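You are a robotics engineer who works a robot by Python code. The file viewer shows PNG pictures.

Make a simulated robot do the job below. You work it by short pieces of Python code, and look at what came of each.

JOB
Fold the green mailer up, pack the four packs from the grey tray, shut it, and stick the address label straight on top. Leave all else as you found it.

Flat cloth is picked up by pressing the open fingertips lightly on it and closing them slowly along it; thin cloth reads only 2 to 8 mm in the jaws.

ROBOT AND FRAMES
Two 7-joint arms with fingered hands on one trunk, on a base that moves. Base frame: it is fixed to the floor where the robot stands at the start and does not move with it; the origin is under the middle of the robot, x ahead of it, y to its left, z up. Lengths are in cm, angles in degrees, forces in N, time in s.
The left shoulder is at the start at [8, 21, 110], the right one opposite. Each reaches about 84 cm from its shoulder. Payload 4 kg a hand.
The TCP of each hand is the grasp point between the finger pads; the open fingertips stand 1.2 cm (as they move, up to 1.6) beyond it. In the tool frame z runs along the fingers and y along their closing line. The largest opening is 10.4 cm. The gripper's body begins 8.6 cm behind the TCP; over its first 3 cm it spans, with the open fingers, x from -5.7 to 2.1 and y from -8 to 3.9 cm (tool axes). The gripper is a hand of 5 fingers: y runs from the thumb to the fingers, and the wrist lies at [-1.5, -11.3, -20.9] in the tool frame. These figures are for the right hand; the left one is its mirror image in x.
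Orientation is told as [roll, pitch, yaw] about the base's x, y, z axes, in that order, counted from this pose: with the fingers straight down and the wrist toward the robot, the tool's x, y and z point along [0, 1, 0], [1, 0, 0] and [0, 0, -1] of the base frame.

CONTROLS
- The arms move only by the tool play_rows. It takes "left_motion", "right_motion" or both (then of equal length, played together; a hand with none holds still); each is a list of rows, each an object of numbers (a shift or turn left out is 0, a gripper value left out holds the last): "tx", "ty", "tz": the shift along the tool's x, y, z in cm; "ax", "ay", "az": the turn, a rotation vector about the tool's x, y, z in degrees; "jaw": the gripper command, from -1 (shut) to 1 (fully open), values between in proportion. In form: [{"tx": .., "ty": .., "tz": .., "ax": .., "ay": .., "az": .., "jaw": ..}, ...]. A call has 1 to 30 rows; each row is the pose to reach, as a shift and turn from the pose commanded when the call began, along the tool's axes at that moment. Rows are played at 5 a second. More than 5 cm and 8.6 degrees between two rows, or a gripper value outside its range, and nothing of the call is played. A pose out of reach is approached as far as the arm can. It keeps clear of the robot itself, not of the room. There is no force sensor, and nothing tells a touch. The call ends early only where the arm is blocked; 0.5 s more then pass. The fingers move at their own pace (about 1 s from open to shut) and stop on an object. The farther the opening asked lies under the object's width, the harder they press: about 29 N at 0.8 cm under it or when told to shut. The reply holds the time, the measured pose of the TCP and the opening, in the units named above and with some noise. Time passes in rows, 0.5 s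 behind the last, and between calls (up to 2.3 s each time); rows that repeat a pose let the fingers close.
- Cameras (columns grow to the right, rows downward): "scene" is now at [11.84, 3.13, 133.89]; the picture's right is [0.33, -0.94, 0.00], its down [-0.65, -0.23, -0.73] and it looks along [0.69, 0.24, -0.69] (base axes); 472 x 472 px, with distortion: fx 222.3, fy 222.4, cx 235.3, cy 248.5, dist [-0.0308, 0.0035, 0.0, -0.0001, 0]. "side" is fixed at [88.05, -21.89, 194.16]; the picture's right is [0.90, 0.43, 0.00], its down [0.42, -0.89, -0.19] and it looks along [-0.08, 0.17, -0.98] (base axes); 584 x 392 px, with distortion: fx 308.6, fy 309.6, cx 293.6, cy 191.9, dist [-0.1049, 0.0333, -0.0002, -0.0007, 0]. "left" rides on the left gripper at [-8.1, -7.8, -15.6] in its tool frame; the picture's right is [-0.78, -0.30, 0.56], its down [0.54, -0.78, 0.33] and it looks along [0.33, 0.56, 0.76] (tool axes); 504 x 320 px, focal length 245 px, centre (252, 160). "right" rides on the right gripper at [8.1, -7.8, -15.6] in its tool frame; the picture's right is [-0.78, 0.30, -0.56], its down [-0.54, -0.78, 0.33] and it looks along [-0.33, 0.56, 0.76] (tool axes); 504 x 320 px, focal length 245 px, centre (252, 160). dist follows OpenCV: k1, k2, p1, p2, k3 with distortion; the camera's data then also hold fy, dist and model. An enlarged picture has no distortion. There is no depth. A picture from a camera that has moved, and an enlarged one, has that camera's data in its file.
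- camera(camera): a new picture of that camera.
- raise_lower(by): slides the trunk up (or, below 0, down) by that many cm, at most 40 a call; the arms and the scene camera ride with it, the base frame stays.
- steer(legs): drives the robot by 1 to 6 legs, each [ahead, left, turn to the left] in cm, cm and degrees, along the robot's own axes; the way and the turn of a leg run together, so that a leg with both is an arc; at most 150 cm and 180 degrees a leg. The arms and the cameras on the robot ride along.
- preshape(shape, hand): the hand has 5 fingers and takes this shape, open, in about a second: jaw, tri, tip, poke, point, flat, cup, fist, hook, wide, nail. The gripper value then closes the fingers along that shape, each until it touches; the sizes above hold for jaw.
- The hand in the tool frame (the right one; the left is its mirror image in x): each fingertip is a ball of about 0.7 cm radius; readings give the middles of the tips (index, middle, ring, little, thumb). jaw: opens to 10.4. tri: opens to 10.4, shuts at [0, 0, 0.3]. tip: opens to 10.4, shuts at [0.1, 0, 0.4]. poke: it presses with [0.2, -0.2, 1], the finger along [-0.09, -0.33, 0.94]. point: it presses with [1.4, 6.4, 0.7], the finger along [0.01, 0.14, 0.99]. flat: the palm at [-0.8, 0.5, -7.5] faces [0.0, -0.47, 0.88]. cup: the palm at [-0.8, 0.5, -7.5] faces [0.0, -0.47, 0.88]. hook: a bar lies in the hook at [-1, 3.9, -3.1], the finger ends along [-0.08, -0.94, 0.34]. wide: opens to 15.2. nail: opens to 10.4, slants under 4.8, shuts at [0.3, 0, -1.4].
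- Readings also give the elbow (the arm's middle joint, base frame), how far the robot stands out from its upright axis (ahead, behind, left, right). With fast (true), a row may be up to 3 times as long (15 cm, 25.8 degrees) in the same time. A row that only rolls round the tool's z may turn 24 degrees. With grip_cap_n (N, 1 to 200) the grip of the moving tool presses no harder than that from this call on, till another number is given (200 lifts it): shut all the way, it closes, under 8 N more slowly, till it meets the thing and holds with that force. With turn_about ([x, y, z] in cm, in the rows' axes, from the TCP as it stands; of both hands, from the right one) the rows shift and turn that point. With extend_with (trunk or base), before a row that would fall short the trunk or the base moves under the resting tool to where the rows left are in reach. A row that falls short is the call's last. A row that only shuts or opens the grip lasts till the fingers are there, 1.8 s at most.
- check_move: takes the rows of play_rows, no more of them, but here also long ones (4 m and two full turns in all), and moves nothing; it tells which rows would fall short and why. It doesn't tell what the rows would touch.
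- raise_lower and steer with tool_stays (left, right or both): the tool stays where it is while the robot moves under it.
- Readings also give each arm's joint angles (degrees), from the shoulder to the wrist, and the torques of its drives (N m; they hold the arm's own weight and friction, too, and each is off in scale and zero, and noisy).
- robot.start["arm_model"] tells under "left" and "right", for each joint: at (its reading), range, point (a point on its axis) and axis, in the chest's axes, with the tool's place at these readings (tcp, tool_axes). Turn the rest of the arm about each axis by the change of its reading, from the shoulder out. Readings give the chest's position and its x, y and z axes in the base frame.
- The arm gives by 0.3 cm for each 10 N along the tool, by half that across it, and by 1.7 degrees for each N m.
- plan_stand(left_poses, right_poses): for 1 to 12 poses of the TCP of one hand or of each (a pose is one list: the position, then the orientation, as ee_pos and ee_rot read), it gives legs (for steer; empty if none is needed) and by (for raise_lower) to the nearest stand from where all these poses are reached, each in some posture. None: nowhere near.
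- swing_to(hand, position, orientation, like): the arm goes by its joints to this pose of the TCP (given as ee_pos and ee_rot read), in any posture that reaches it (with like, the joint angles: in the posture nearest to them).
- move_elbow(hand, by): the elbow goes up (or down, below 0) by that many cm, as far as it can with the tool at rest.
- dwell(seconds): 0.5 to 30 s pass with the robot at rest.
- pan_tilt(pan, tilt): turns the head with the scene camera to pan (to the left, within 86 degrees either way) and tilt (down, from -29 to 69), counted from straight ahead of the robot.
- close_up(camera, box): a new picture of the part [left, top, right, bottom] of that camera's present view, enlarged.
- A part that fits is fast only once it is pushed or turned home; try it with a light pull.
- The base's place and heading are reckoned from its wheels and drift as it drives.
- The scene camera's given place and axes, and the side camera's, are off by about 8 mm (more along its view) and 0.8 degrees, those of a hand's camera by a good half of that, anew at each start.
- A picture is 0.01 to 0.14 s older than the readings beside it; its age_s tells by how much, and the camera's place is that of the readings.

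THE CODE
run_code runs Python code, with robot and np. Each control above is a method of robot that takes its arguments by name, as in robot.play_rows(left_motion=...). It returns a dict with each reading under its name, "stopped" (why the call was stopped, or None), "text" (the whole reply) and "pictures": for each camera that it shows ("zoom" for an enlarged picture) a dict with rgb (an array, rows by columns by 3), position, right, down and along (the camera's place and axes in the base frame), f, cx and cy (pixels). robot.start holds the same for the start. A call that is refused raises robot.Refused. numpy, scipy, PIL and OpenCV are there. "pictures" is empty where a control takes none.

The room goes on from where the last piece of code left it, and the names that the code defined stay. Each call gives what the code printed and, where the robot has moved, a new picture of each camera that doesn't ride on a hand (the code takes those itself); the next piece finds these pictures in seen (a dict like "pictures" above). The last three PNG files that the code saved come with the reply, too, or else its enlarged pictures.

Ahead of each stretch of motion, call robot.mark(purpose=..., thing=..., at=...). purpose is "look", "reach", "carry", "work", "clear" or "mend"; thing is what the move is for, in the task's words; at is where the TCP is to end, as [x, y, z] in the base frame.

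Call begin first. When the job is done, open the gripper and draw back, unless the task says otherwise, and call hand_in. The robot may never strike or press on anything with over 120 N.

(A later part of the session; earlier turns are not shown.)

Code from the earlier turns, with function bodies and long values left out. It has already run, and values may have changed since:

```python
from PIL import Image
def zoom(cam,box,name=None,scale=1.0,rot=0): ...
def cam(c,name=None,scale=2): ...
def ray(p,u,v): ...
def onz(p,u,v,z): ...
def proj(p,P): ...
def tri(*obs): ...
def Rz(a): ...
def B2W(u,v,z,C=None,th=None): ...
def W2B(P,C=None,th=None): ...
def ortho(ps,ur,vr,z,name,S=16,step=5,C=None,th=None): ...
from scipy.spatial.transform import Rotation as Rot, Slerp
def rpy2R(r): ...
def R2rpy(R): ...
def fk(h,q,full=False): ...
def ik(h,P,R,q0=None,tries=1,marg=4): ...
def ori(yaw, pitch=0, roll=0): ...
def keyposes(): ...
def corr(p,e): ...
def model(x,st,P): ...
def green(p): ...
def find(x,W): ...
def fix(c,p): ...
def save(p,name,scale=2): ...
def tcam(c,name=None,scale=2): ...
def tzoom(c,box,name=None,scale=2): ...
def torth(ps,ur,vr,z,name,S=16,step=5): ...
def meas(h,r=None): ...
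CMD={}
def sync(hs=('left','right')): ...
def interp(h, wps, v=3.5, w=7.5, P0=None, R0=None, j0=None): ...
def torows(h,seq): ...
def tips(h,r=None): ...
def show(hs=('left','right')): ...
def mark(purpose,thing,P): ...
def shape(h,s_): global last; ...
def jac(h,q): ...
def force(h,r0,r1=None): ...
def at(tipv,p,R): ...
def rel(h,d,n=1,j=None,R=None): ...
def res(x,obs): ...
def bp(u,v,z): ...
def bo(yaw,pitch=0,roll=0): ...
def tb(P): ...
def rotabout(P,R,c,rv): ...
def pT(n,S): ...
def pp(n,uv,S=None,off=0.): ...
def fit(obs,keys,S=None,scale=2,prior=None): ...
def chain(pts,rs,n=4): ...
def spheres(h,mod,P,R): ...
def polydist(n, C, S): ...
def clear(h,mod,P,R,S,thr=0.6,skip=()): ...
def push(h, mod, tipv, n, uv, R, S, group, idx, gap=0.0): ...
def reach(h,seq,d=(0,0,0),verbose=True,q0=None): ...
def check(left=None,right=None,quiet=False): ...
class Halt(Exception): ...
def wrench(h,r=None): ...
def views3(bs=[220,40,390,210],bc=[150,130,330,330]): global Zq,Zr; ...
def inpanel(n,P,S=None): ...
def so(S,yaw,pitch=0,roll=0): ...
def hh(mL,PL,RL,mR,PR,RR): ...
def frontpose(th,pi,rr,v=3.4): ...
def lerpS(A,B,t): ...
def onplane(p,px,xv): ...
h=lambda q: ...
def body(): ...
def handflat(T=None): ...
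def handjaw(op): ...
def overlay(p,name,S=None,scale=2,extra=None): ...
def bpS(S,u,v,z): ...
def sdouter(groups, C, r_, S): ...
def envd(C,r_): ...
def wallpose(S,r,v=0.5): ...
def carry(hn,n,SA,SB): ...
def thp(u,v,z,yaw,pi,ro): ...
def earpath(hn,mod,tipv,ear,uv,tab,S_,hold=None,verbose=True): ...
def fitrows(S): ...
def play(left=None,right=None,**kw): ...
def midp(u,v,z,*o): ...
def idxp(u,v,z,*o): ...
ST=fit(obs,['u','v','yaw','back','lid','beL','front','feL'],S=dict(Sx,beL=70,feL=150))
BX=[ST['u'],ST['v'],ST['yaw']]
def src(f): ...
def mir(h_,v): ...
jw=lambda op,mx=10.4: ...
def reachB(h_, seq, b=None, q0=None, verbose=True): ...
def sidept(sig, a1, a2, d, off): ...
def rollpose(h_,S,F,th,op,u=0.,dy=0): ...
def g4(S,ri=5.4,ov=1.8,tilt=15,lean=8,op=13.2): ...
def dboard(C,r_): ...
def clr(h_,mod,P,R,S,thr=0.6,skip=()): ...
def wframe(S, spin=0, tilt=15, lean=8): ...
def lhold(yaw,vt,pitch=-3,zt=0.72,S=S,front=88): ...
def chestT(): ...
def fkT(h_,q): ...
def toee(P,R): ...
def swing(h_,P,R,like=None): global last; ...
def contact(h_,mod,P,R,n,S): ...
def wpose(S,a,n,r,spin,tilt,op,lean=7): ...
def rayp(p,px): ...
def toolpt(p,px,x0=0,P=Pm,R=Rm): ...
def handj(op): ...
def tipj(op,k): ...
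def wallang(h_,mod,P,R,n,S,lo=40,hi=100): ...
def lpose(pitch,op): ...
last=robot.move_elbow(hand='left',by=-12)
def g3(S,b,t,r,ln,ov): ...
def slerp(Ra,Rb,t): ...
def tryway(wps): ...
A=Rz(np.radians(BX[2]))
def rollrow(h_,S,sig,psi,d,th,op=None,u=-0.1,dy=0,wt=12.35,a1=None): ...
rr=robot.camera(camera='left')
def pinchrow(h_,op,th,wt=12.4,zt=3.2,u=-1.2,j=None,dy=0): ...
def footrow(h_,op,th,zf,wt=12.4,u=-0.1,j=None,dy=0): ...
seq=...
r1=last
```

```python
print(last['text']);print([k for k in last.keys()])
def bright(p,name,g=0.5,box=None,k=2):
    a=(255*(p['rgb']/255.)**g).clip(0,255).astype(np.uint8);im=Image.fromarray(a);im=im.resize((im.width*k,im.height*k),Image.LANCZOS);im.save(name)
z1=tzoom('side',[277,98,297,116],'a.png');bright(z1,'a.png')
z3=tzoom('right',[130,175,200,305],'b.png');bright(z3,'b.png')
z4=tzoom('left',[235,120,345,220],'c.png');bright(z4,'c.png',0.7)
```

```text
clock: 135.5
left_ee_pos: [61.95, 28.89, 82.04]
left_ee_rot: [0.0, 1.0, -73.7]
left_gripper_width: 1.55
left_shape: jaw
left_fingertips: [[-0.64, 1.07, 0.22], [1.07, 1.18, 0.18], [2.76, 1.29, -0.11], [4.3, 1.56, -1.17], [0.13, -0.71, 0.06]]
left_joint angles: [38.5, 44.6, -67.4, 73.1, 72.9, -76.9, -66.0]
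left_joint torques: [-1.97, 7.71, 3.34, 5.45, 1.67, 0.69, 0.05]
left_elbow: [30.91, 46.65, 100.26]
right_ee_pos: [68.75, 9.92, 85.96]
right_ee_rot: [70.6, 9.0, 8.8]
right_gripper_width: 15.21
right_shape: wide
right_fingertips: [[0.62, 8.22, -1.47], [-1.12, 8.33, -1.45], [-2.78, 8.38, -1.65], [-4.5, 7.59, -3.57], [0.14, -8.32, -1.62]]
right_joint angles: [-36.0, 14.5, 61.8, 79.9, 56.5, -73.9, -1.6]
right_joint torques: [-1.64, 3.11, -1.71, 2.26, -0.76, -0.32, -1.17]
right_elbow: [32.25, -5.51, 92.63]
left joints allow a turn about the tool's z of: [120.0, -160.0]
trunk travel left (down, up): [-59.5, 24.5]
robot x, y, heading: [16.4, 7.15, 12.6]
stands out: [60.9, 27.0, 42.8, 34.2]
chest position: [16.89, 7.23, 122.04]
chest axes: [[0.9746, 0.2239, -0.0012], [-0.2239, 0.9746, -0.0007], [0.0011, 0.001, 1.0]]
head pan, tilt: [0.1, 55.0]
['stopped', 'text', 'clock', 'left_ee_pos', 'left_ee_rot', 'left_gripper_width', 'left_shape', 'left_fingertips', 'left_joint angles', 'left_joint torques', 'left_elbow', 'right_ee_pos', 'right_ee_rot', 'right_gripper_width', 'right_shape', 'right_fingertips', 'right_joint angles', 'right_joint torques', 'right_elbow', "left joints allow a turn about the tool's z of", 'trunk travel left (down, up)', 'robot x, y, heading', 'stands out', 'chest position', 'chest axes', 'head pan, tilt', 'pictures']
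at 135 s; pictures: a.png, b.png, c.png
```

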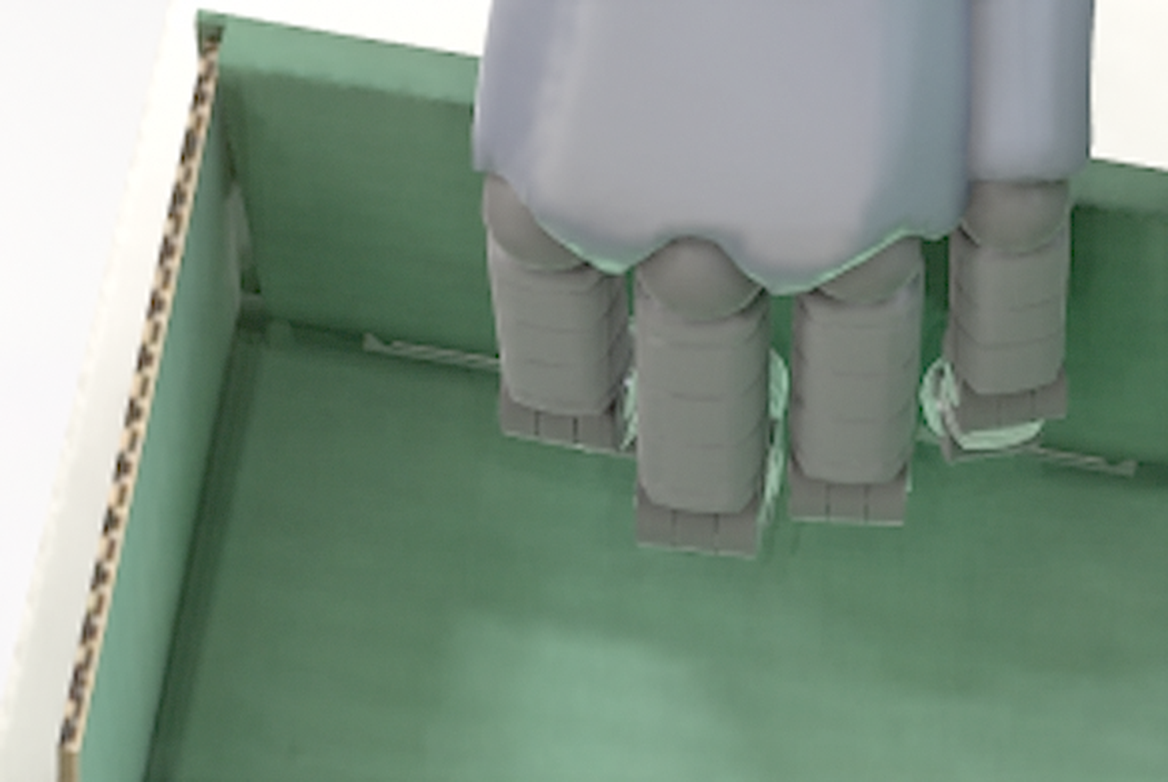

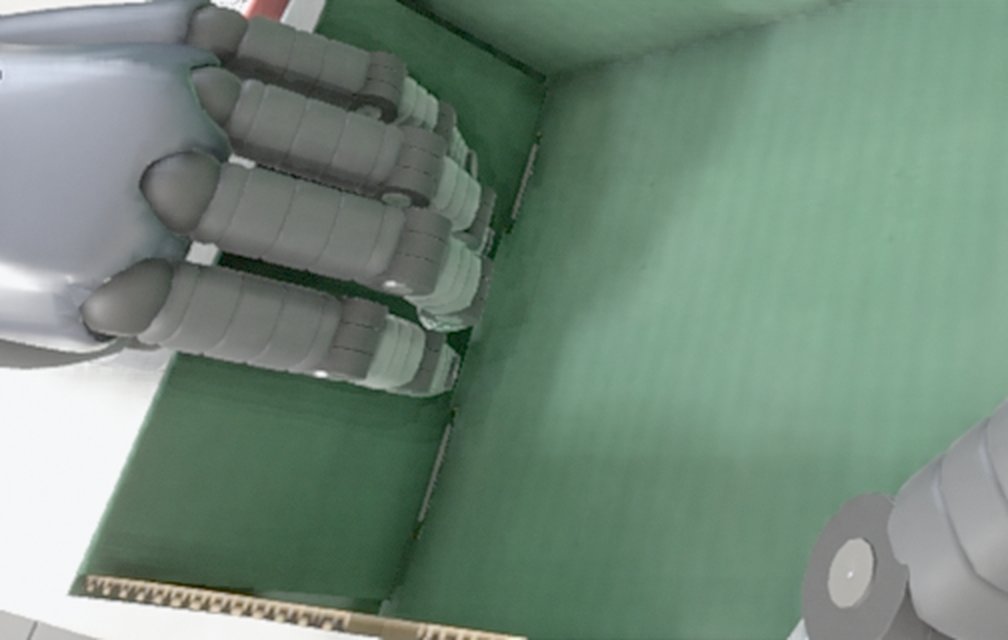

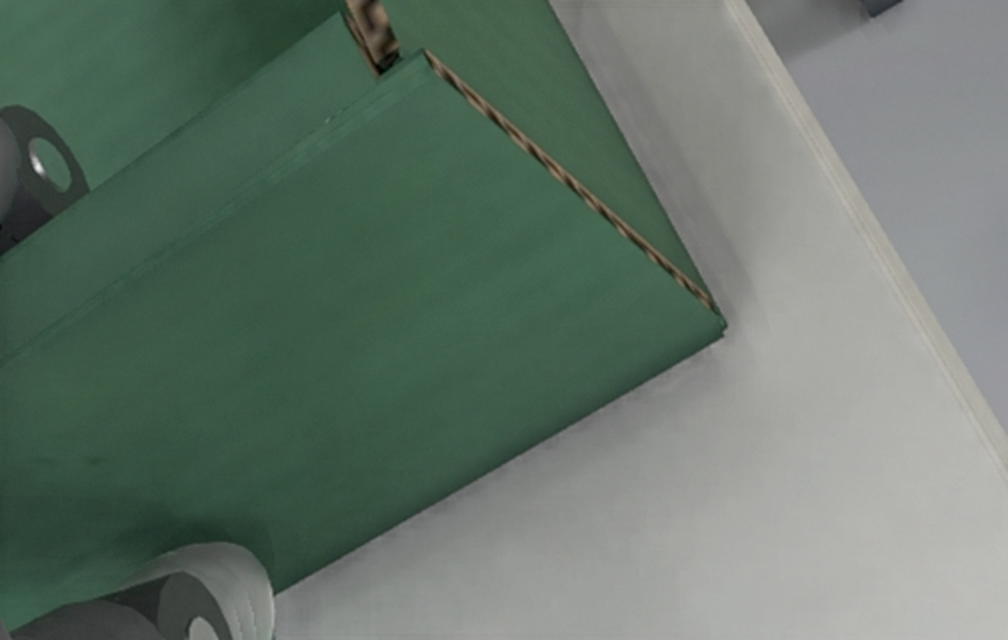

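```python
Pl,Rl=CMD['left'];r1=last
R2_=bo(-90,-8)
seq=interp('left',[(Pl+A@[0,-0.15,-1.15],R2_,-1,3)])
mark('work','green mailer: press the left tabs into their slots',seq[-1][0])
play(left=seq)
print(last['text'][:330],force('left',r1));print([l for l in last['text'].split('\n') if not l.startswith(('left','right','chest','head','stands','robot','trunk','clock'))])
z1=tzoom('side',[277,98,297,116],'a.png');bright(z1,'a.png')
z3=tzoom('right',[130,175,200,305],'b.png');bright(z3,'b.png')
z2=tzoom('scene',[192,255,228,287],'c.png');bright(z2,'c.png',0.7)
```

```text
left pos [-8.86 11.79 81.99] err [0.07 0.19 1.07] rerr [-0.59 -0.23  0.25] w 1.33 
   q [ 35.2  47.  -69.1  73.2  68.5 -77.6 -60.5] tq [-3.12  3.31 -1.2   1.06  0.06  0.96 -0.17]
clock: 136.6
left_ee_pos: [62.07, 28.85, 81.99]
left_ee_rot: [0.2, 7.4, -73.7]
left_gripper_width: 1.33
left_shape: jaw
left_fingertips: [[-0.5, 0.98, 0.2], [1.11, 1.11, 0.22], [2.72, 1.1, -0.08], [4.25, 1.25, -1.17], [0.09, -0.86, 0.03]]
left_joint angles: [35.2, 47.0, -69.1, 73.2, 68.5, -77.6, -60.5]
left_joint torques: [-3.12 [-3.71  2.65 20.12]
[]
at 137 s; pictures: scene, side, a.png, b.png, c.png
```

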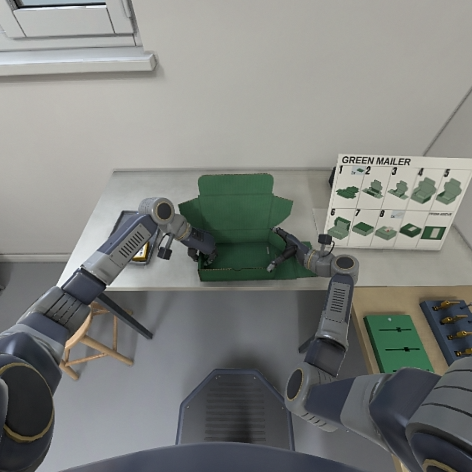

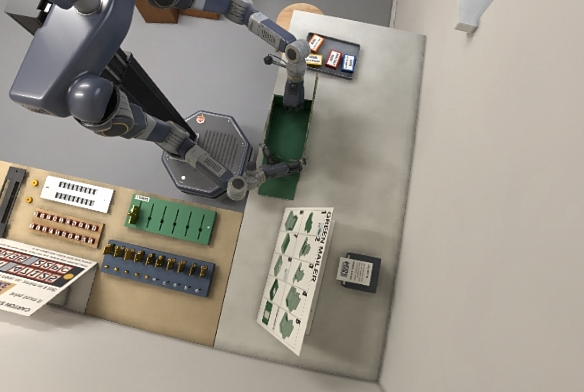

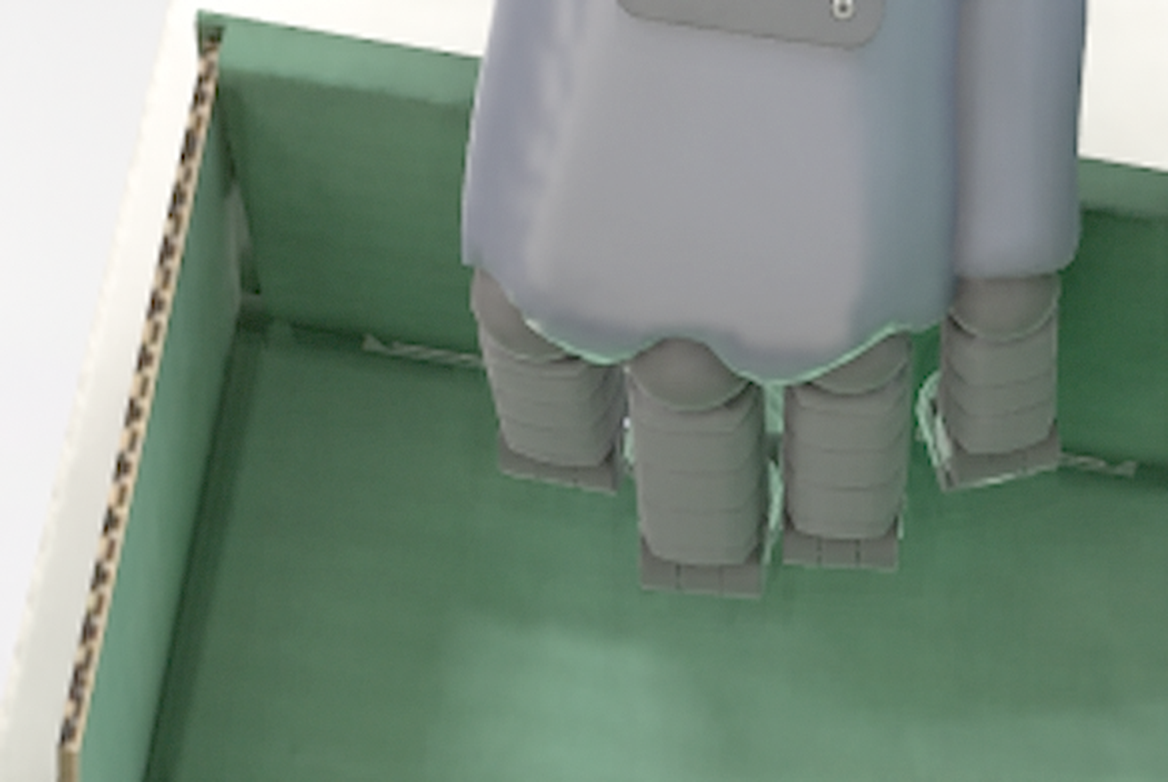

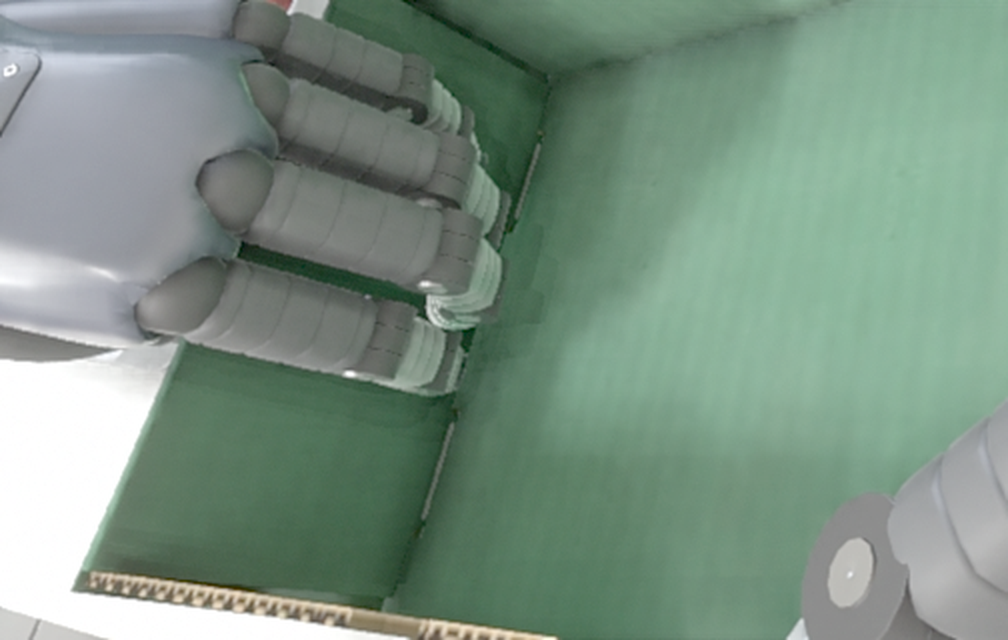

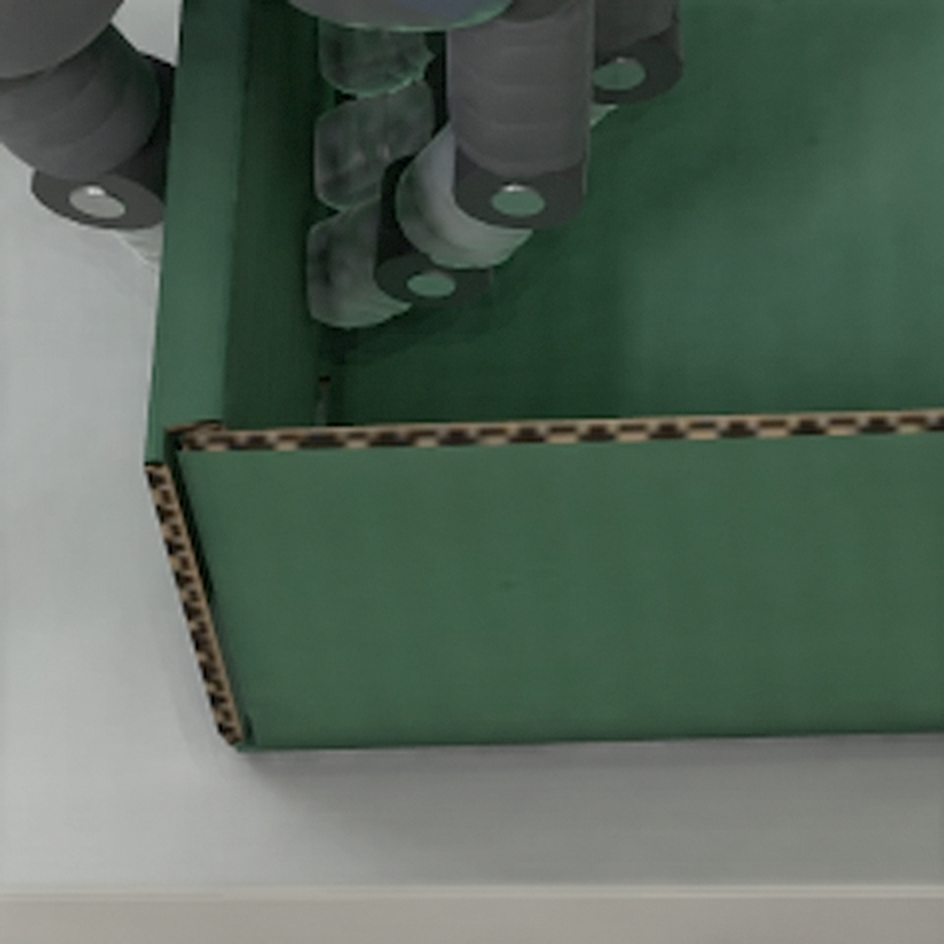

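```python
Zq=tzoom('side',[220,40,390,210],'a.png')
Pm,Rm=meas('left');Rv=bo(-90,0)
print([tb(Pm+Rm@np.array(t)).round(2) for t in last['left_fingertips']])
Pl,Rl=CMD['left'];b0=tb(Pl);wv=b0[1]
seq=[(Pl+[0,0,1.05],Rl,-1.),(bp(-1.2,wv-0.2,1.9),bo(-90,-5),jw(2.0)),(bp(-1.2,wv-0.2,2.6),bo(-90,-2),jw(2.0)),(bp(-1.1,wv-0.2,5.8),Rv,jw(2.0)),(bp(-0.9,wv-0.1,8.9),Rv,jw(2.0))]
play(left=seq)
views3()
z2=tzoom('scene',[192,255,228,287],'c.png');bright(z2,'c.png',0.7)
z3=tzoom('right',[130,175,200,305],'b.png');bright(z3,'b.png')
```

```text
[array([-1.62, 10.26,  1.36]), array([-0.01, 10.15,  1.33]), array([ 1.6 , 10.12,  1.64]), array([3.13, 9.84, 2.7 ]), array([-1.04, 12.07,  1.77])]
left pos [-8.77 11.32 89.17] err [-0.14 -0.19 -0.03] rerr [-0.5   0.08 -0.02] w 1.93 
   q [ 38.1  50.3 -63.6  79.4  77.  -83.2 -58.8] tq [-0.19 10.2   4.36  3.97  0.71  0.45 -0.09]
at 138 s; pictures: scene, side, a.png, c.png, b.png
```

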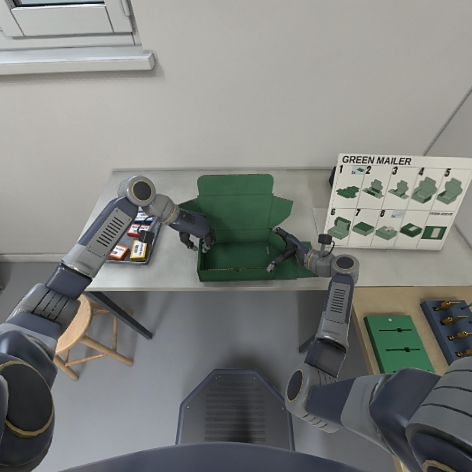

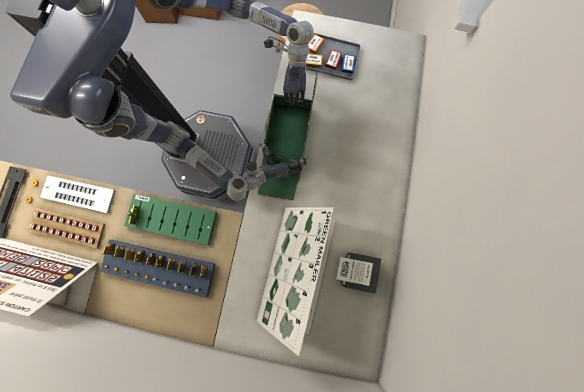

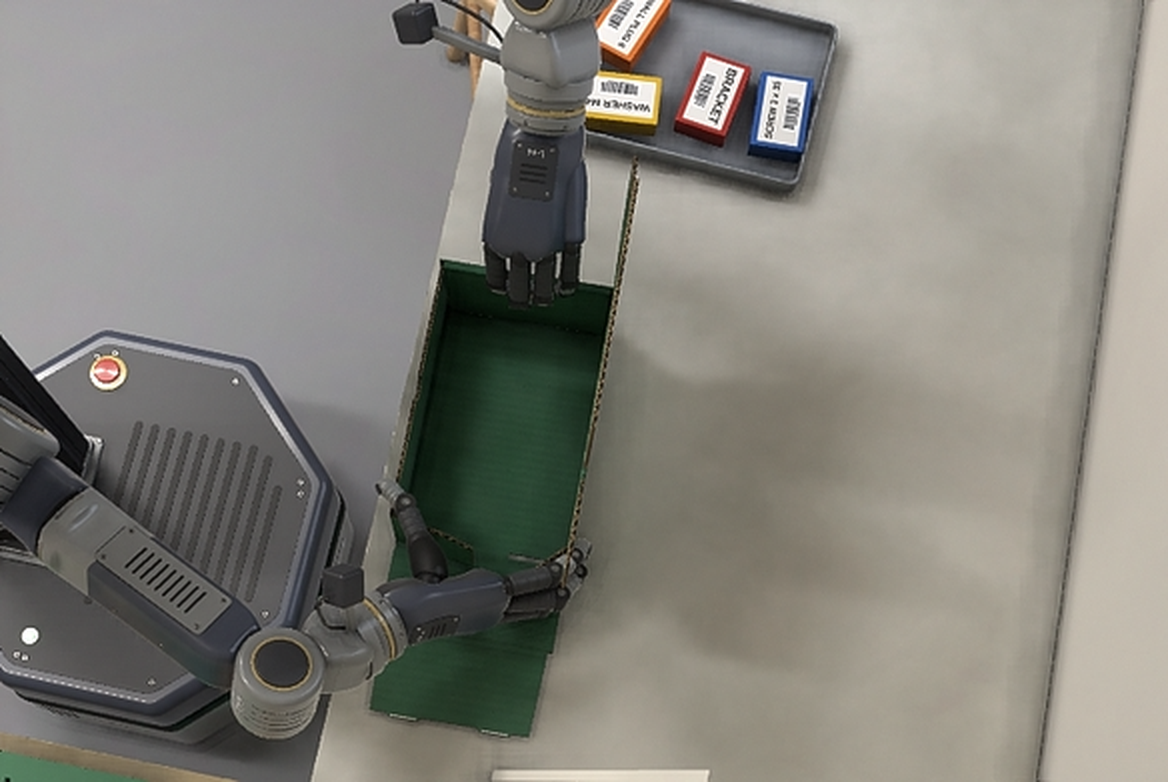

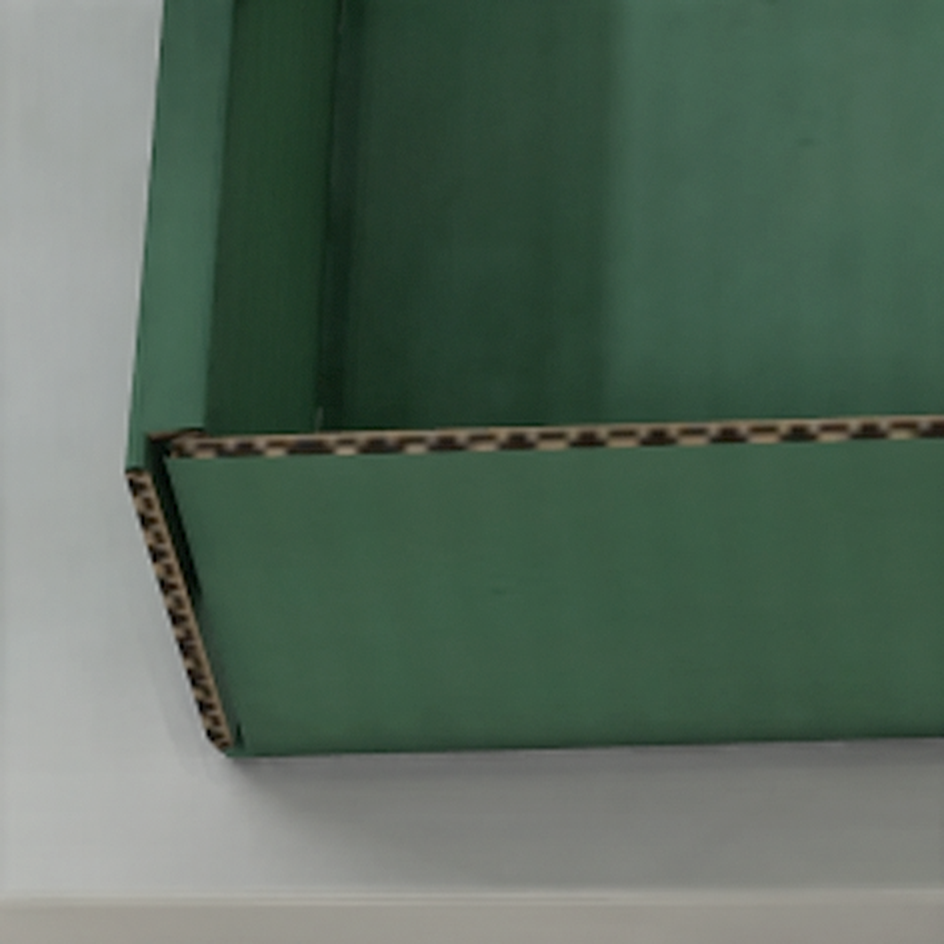

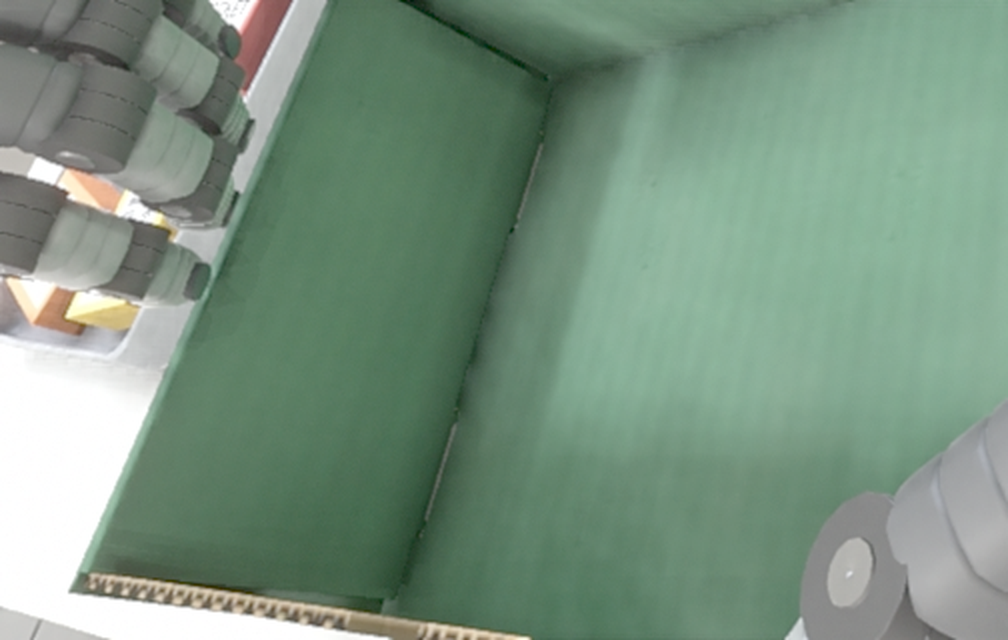

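```python
obs=[(Zq,(528,736),'inR',(6.75,-26.05)),(Zq,(370,710),'inR',(-6.8,-26.05)),(Zq,(441,260),'sideL',(-7.45,18.55)),(Zq,(613,288),'sideL',(7.4,18.55)),(Zq,(636,159),'wingL',(25.8,16.5)),(Zq,(553,654),'sideR',(7.4,-18.55))]
ST.update(sideL=88.5,rimL=78,inL=103);ST.update(fit(obs,['u','v','yaw','back']));BX[:]=[ST['u'],ST['v'],ST['yaw']];A=Rz(np.radians(BX[2]))
z0=tzoom('left',[235,150,375,238],'a.png')
Rv=bo(-90,6);op=1.2
def toprow(z): return (at(mir('left',tipj(op,'m')),bp(0.5,11.1,z),Rv),Rv,jw(op))
r1=last
seq=[toprow(8.35),toprow(7.7),toprow(7.1),toprow(6.7)]
mark('work','green mailer: press the left rim down',seq[-1][0])
play(left=seq)
Pm,Rm=meas('left');print([tb(Pm+Rm@np.array(t)).round(2) for t in last['left_fingertips']],force('left',r1))
print([l for l in last['text'].split('\n') if not l.startswith(('left','right','chest','head','stands','robot','trunk','clock'))])
z2=tzoom('scene',[192,255,228,287],'c.png');bright(z2,'c.png',0.7)
z3=tzoom('right',[130,175,200,305],'b.png');bright(z3,'b.png')
```

```text
{'u': -7.27, 'v': -0.01, 'yaw': 2.0, 'back': 89.43} res [ 0.8  1.2  0.3 -0.3 -0.8  0.2  1.   0.3  0.  -0.  -1.4 -1.4]
left pos [-8.27 12.31 88.09] err [ 0.04 -0.11  0.83] rerr [-1.   -0.04  0.3 ] w 1.22 
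   q [ 39.9  47.3 -61.   74.9  81.3 -82.4 -67.6] tq [-0.38  6.2  -0.63 -0.13 -1.78 -0.29 -0.36]
[array([-1.15, 11.48,  7.6 ]), array([ 0.61, 11.01,  7.63]), array([ 2.15, 10.96,  7.97]), array([ 3.74, 10.99,  9.12]), array([-0.63, 13.78,  7.32])] [-0.26  0.02 17.81]
[]
at 140 s; pictures: scene, side, a.png, c.png, b.png
```

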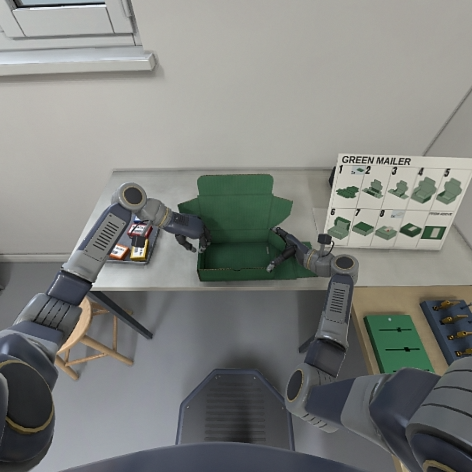

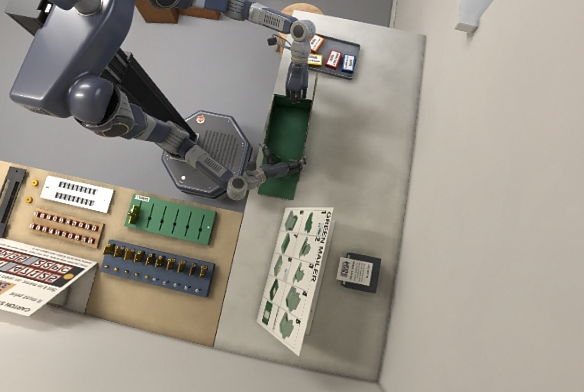

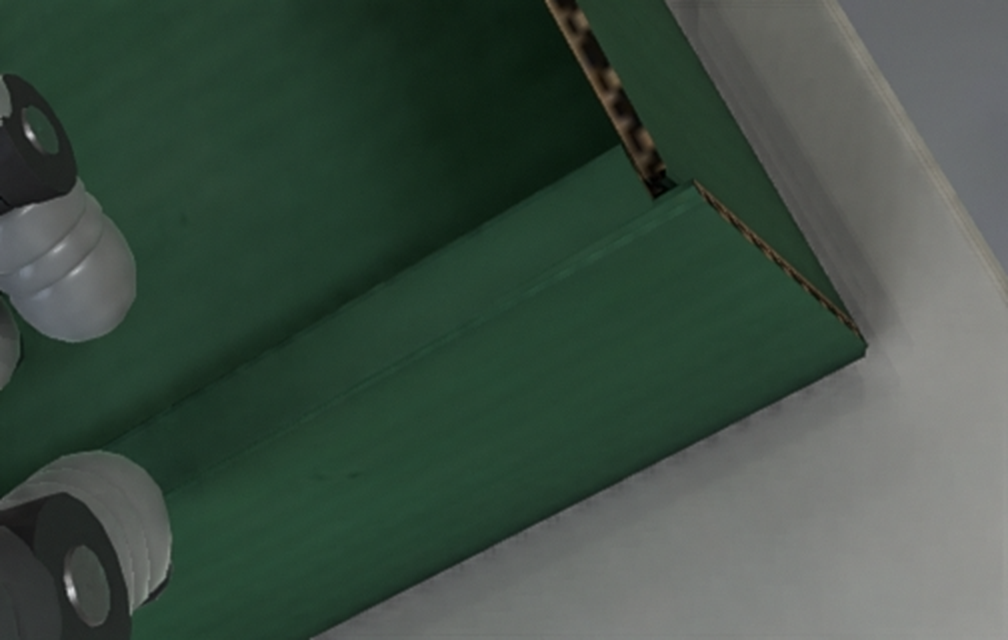

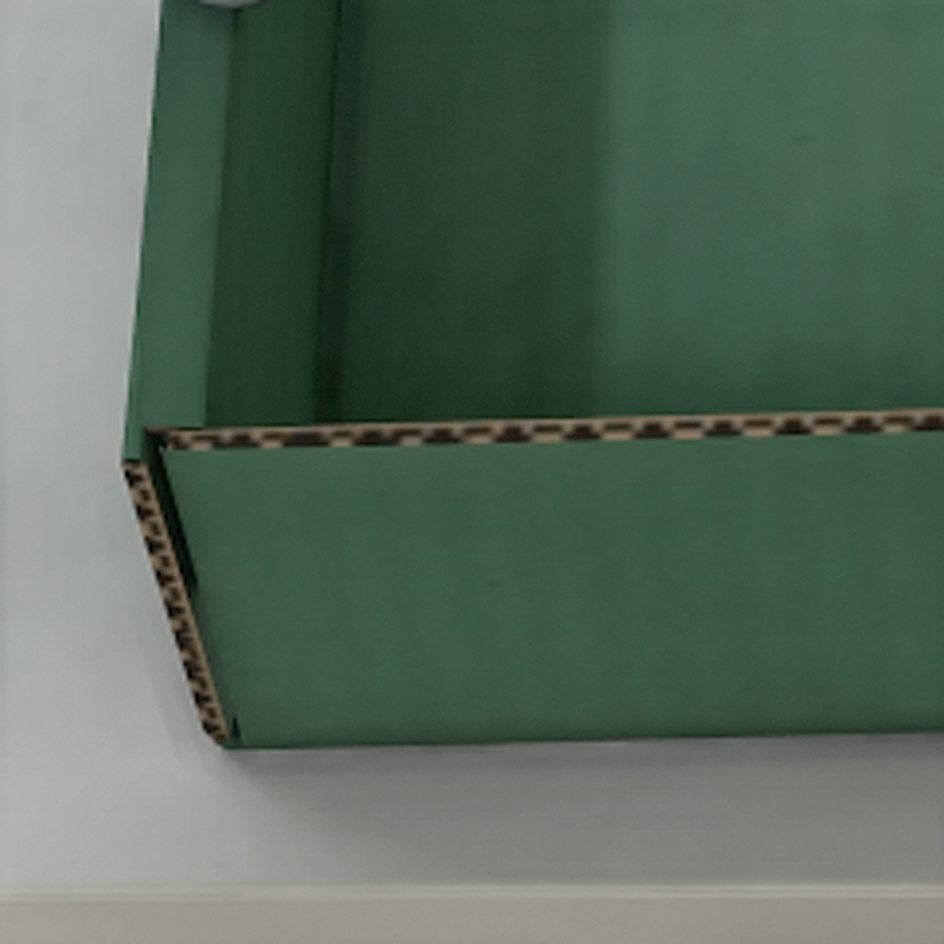

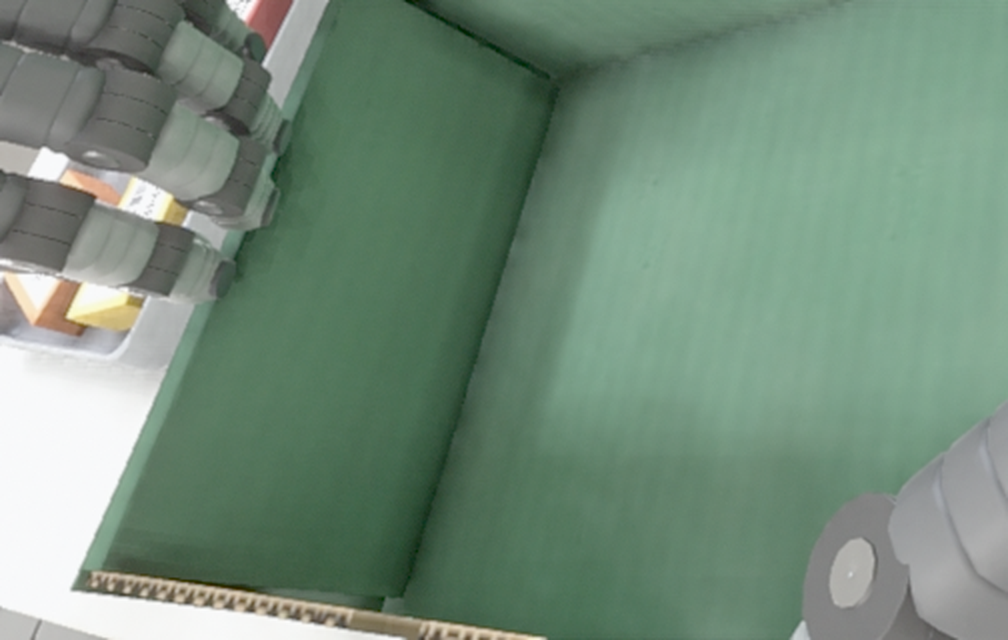

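```python
ST.update(sideL=89,rimL=90,inL=91,feL=90,beL=90,front=90,back=89,lid=-1,feR=83,beR=45)
Pr,Rr=CMD['right'];print(tb(Pr+Rr@tipj(15.2,'i')),np.degrees(Rot.from_matrix(wframe(dict(ST,back=87),4,20,5.7).T@Rr).magnitude()))
def earB(ph,l,r,spin,tilt,lean,op,S=ST):
    S2=dict(S,beR=ph,back=87);R=wframe(dict(S,back=87),spin,tilt,lean);mod=handj(op)
    P=push('right',mod,tipj(op,'i'),'beR',(7.35+r,-11.2-l),R,S2,['beR'],np.arange(26,78));return (P,R,jw(op,15.2)),S2,mod
EB=[(48,1.6,5.0,4,21,11,15.2),(56,3.2,5.0,5,23,13,14.2),(72,4.0,5.0,7,27,15,13.0),(92,4.2,5.0,10,32,17,11.8),(114,4.3,5.0,14,37,19,10.8),(134,4.4,5.0,18,41,21,10),(150,4.5,5.0,22,44,22,10),(162,4.6,5.0,25,46,23,10),(171,4.6,5.0,27,47,23,10)]
EBp=[]
for k in EB:
    x,S2,mod=earB(*k);EBp.append(x)
    print(k[0],tb(x[0]+x[1]@tipj(k[-1],'i')).round(1),tb(x[0]+x[1]@tipj(k[-1],'t')).round(1),contact('right',mod,x[0],x[1],'beR',S2),clr('right',mod,x[0],x[1],S2,0.7))
reachB('right',EBp)
sc=tcam('scene','a.png');sd=tcam('side','b.png')
```

```text
[  8.41 -10.14   4.99] 3.59519089612307
48 [  7.  -12.9   4.9] [ -9.5 -12.    7.6] (38, array([ 12.3, -12.8,  -0.8]), True) {'beR': (-0.0, 38)}
56 [  5.4 -13.7   5. ] [-10.  -12.7   8. ] (38, array([ 12.3, -14.4,  -0.8]), True) {'beR': (0.0, 38)}
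72 [  4.1 -13.2   5.1] [-10.  -11.9   8.4] (38, array([ 12.3, -15.2,  -0.8]), True) {'beR': (-0.0, 38)}
92 [  3.4 -11.9   5.1] [ -9.3 -10.    8.6] (38, array([ 12.3, -15.4,  -0.8]), True) {'beR': (-0.0, 38)}
114 [  3.4 -10.2   5.1] [-8.2 -7.8  8.7] (38, array([ 12.3, -15.5,  -0.8]), True) {'beR': (0.0, 38)}
134 [ 3.9 -8.7  5.1] [-6.6 -5.8  8.8] (38, array([ 12.3, -15.6,  -0.8]), True) {'beR': (0.0, 38)}
150 [ 4.7 -7.7  5. ] [-5.5 -4.1  9. ] (38, array([ 12.3, -15.7,  -0.8]), True) {'beR': (0.0, 38)}
162 [ 5.4 -7.1  5. ] [-4.5 -3.   9.2] (38, array([ 12.3, -15.8,  -0.8]), True) {'beR': (0.0, 38)}
171 [ 6.  -6.8  5. ] [-3.7 -2.4  9.2] (34, array([ 14. , -13.7,  -0.9]), False) {'back': (0.4, 34), 'lid': (0.44, 34), 'beR': (0.02, 34)}
right err [0. 0. 0. 0. 0. 0. 0. 0. 0.] q0 [-27.  17.  59.  79.  52. -83.  -3.] qN [-34.  18.  35.  95.  13. -78.  45.]
at 140 s; pictures: a.png, b.png
```

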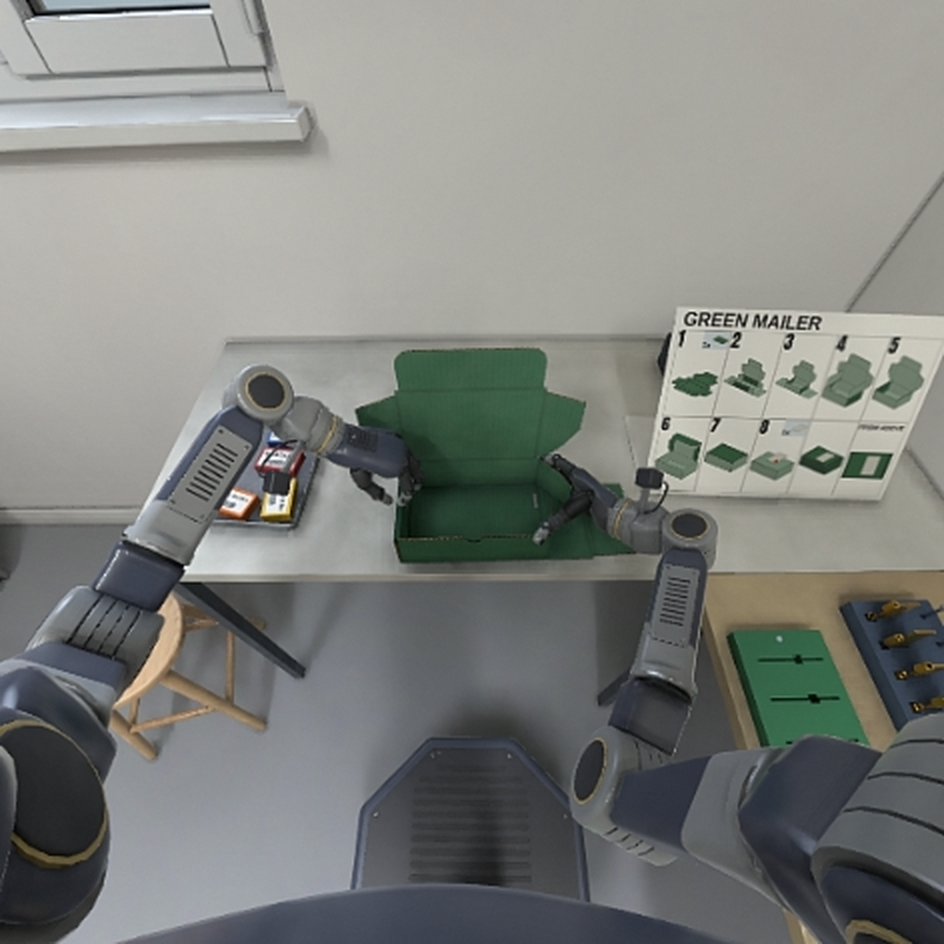

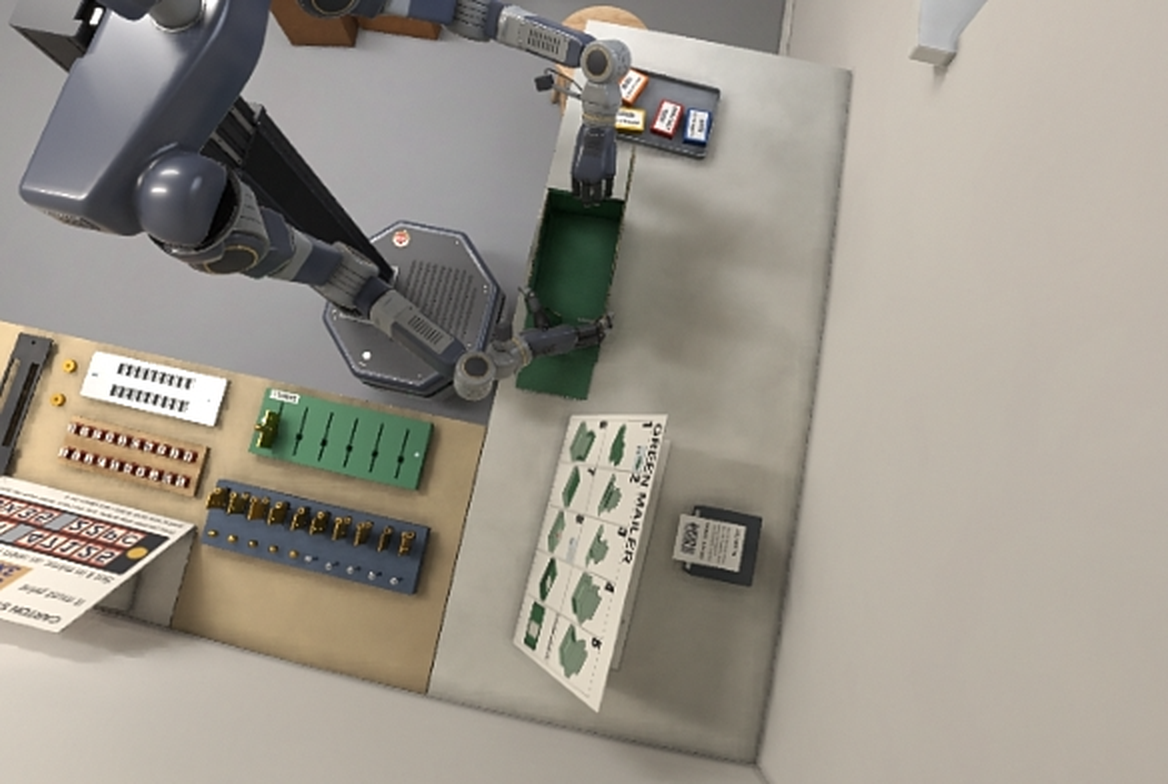

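```python
Pl,Rl=CMD['left'];Rg=bo(-97,0)
PG=bp(-0.7,11.13,4.5)
sL=[(Pl+[0,0,1.35],Rl,jw(1.2)),(bp(-0.7,11.3,8.7),bo(-93,3),jw(2.5)),(bp(-0.7,11.15,6.6),Rg,jw(2.5)),(PG,Rg,jw(2.5)),(PG,Rg,-1.),(PG,Rg,-1.),(PG+[0,0,-0.65],Rg,-1.)]
mark('reach','green mailer: hold the left wall',PG)
play(left=sL)
print(last['left_fingertips'])
c=Pr+Rr@tipj(15.2,'i');P2,R2=rotabout(Pr,Rr,c,(A@np.array([0,1.,0]))*6.5)
print(tb(P2+R2@tipj(15.2,'t')))
mark('work','green mailer: right back ear',EBp[-1][0])
r1=last
play(right=[(P2,R2,1.0)]+EBp)
print(last['right_fingertips'])
views3()
pr=tcam('right','c.png')
```

```text
left pos [-8.39 11.03 84.48] err [-0.03 -0.06  0.33] rerr [-0.42 -0.16  0.11] w 0.0 
   q [ 34.5  49.1 -65.1  69.8  78.9 -81.6 -71.9] tq [-1.9   7.03  1.92  2.58  0.35  0.59 -0.09]
[[-0.59, 0.23, 0.31], [1.29, 0.17, 0.28], [2.76, 0.14, 0.02], [4.17, 0.14, -1.18], [-0.03, -1.45, 0.26]]
[-7.82 -8.49  8.57]
right pos [-6.06 -4.86 87.39] err [0.06 0.1  0.01] rerr [-0.42 -0.03  0.06] w 13.88 
   q [-45.6  20.9  49.9  95.8   8.8 -78.7  40.8] tq [-0.43  8.59 -1.65  6.13  0.78  0.87 -0.15]
[[0.49, 7.21, -0.6], [-1.09, 7.55, -0.81], [-2.67, 7.97, -1.43], [-4.31, 6.89, -2.73], [0.0, -6.44, -0.24]]
at 147 s; pictures: scene, side, a.png, b.png, c.png
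```

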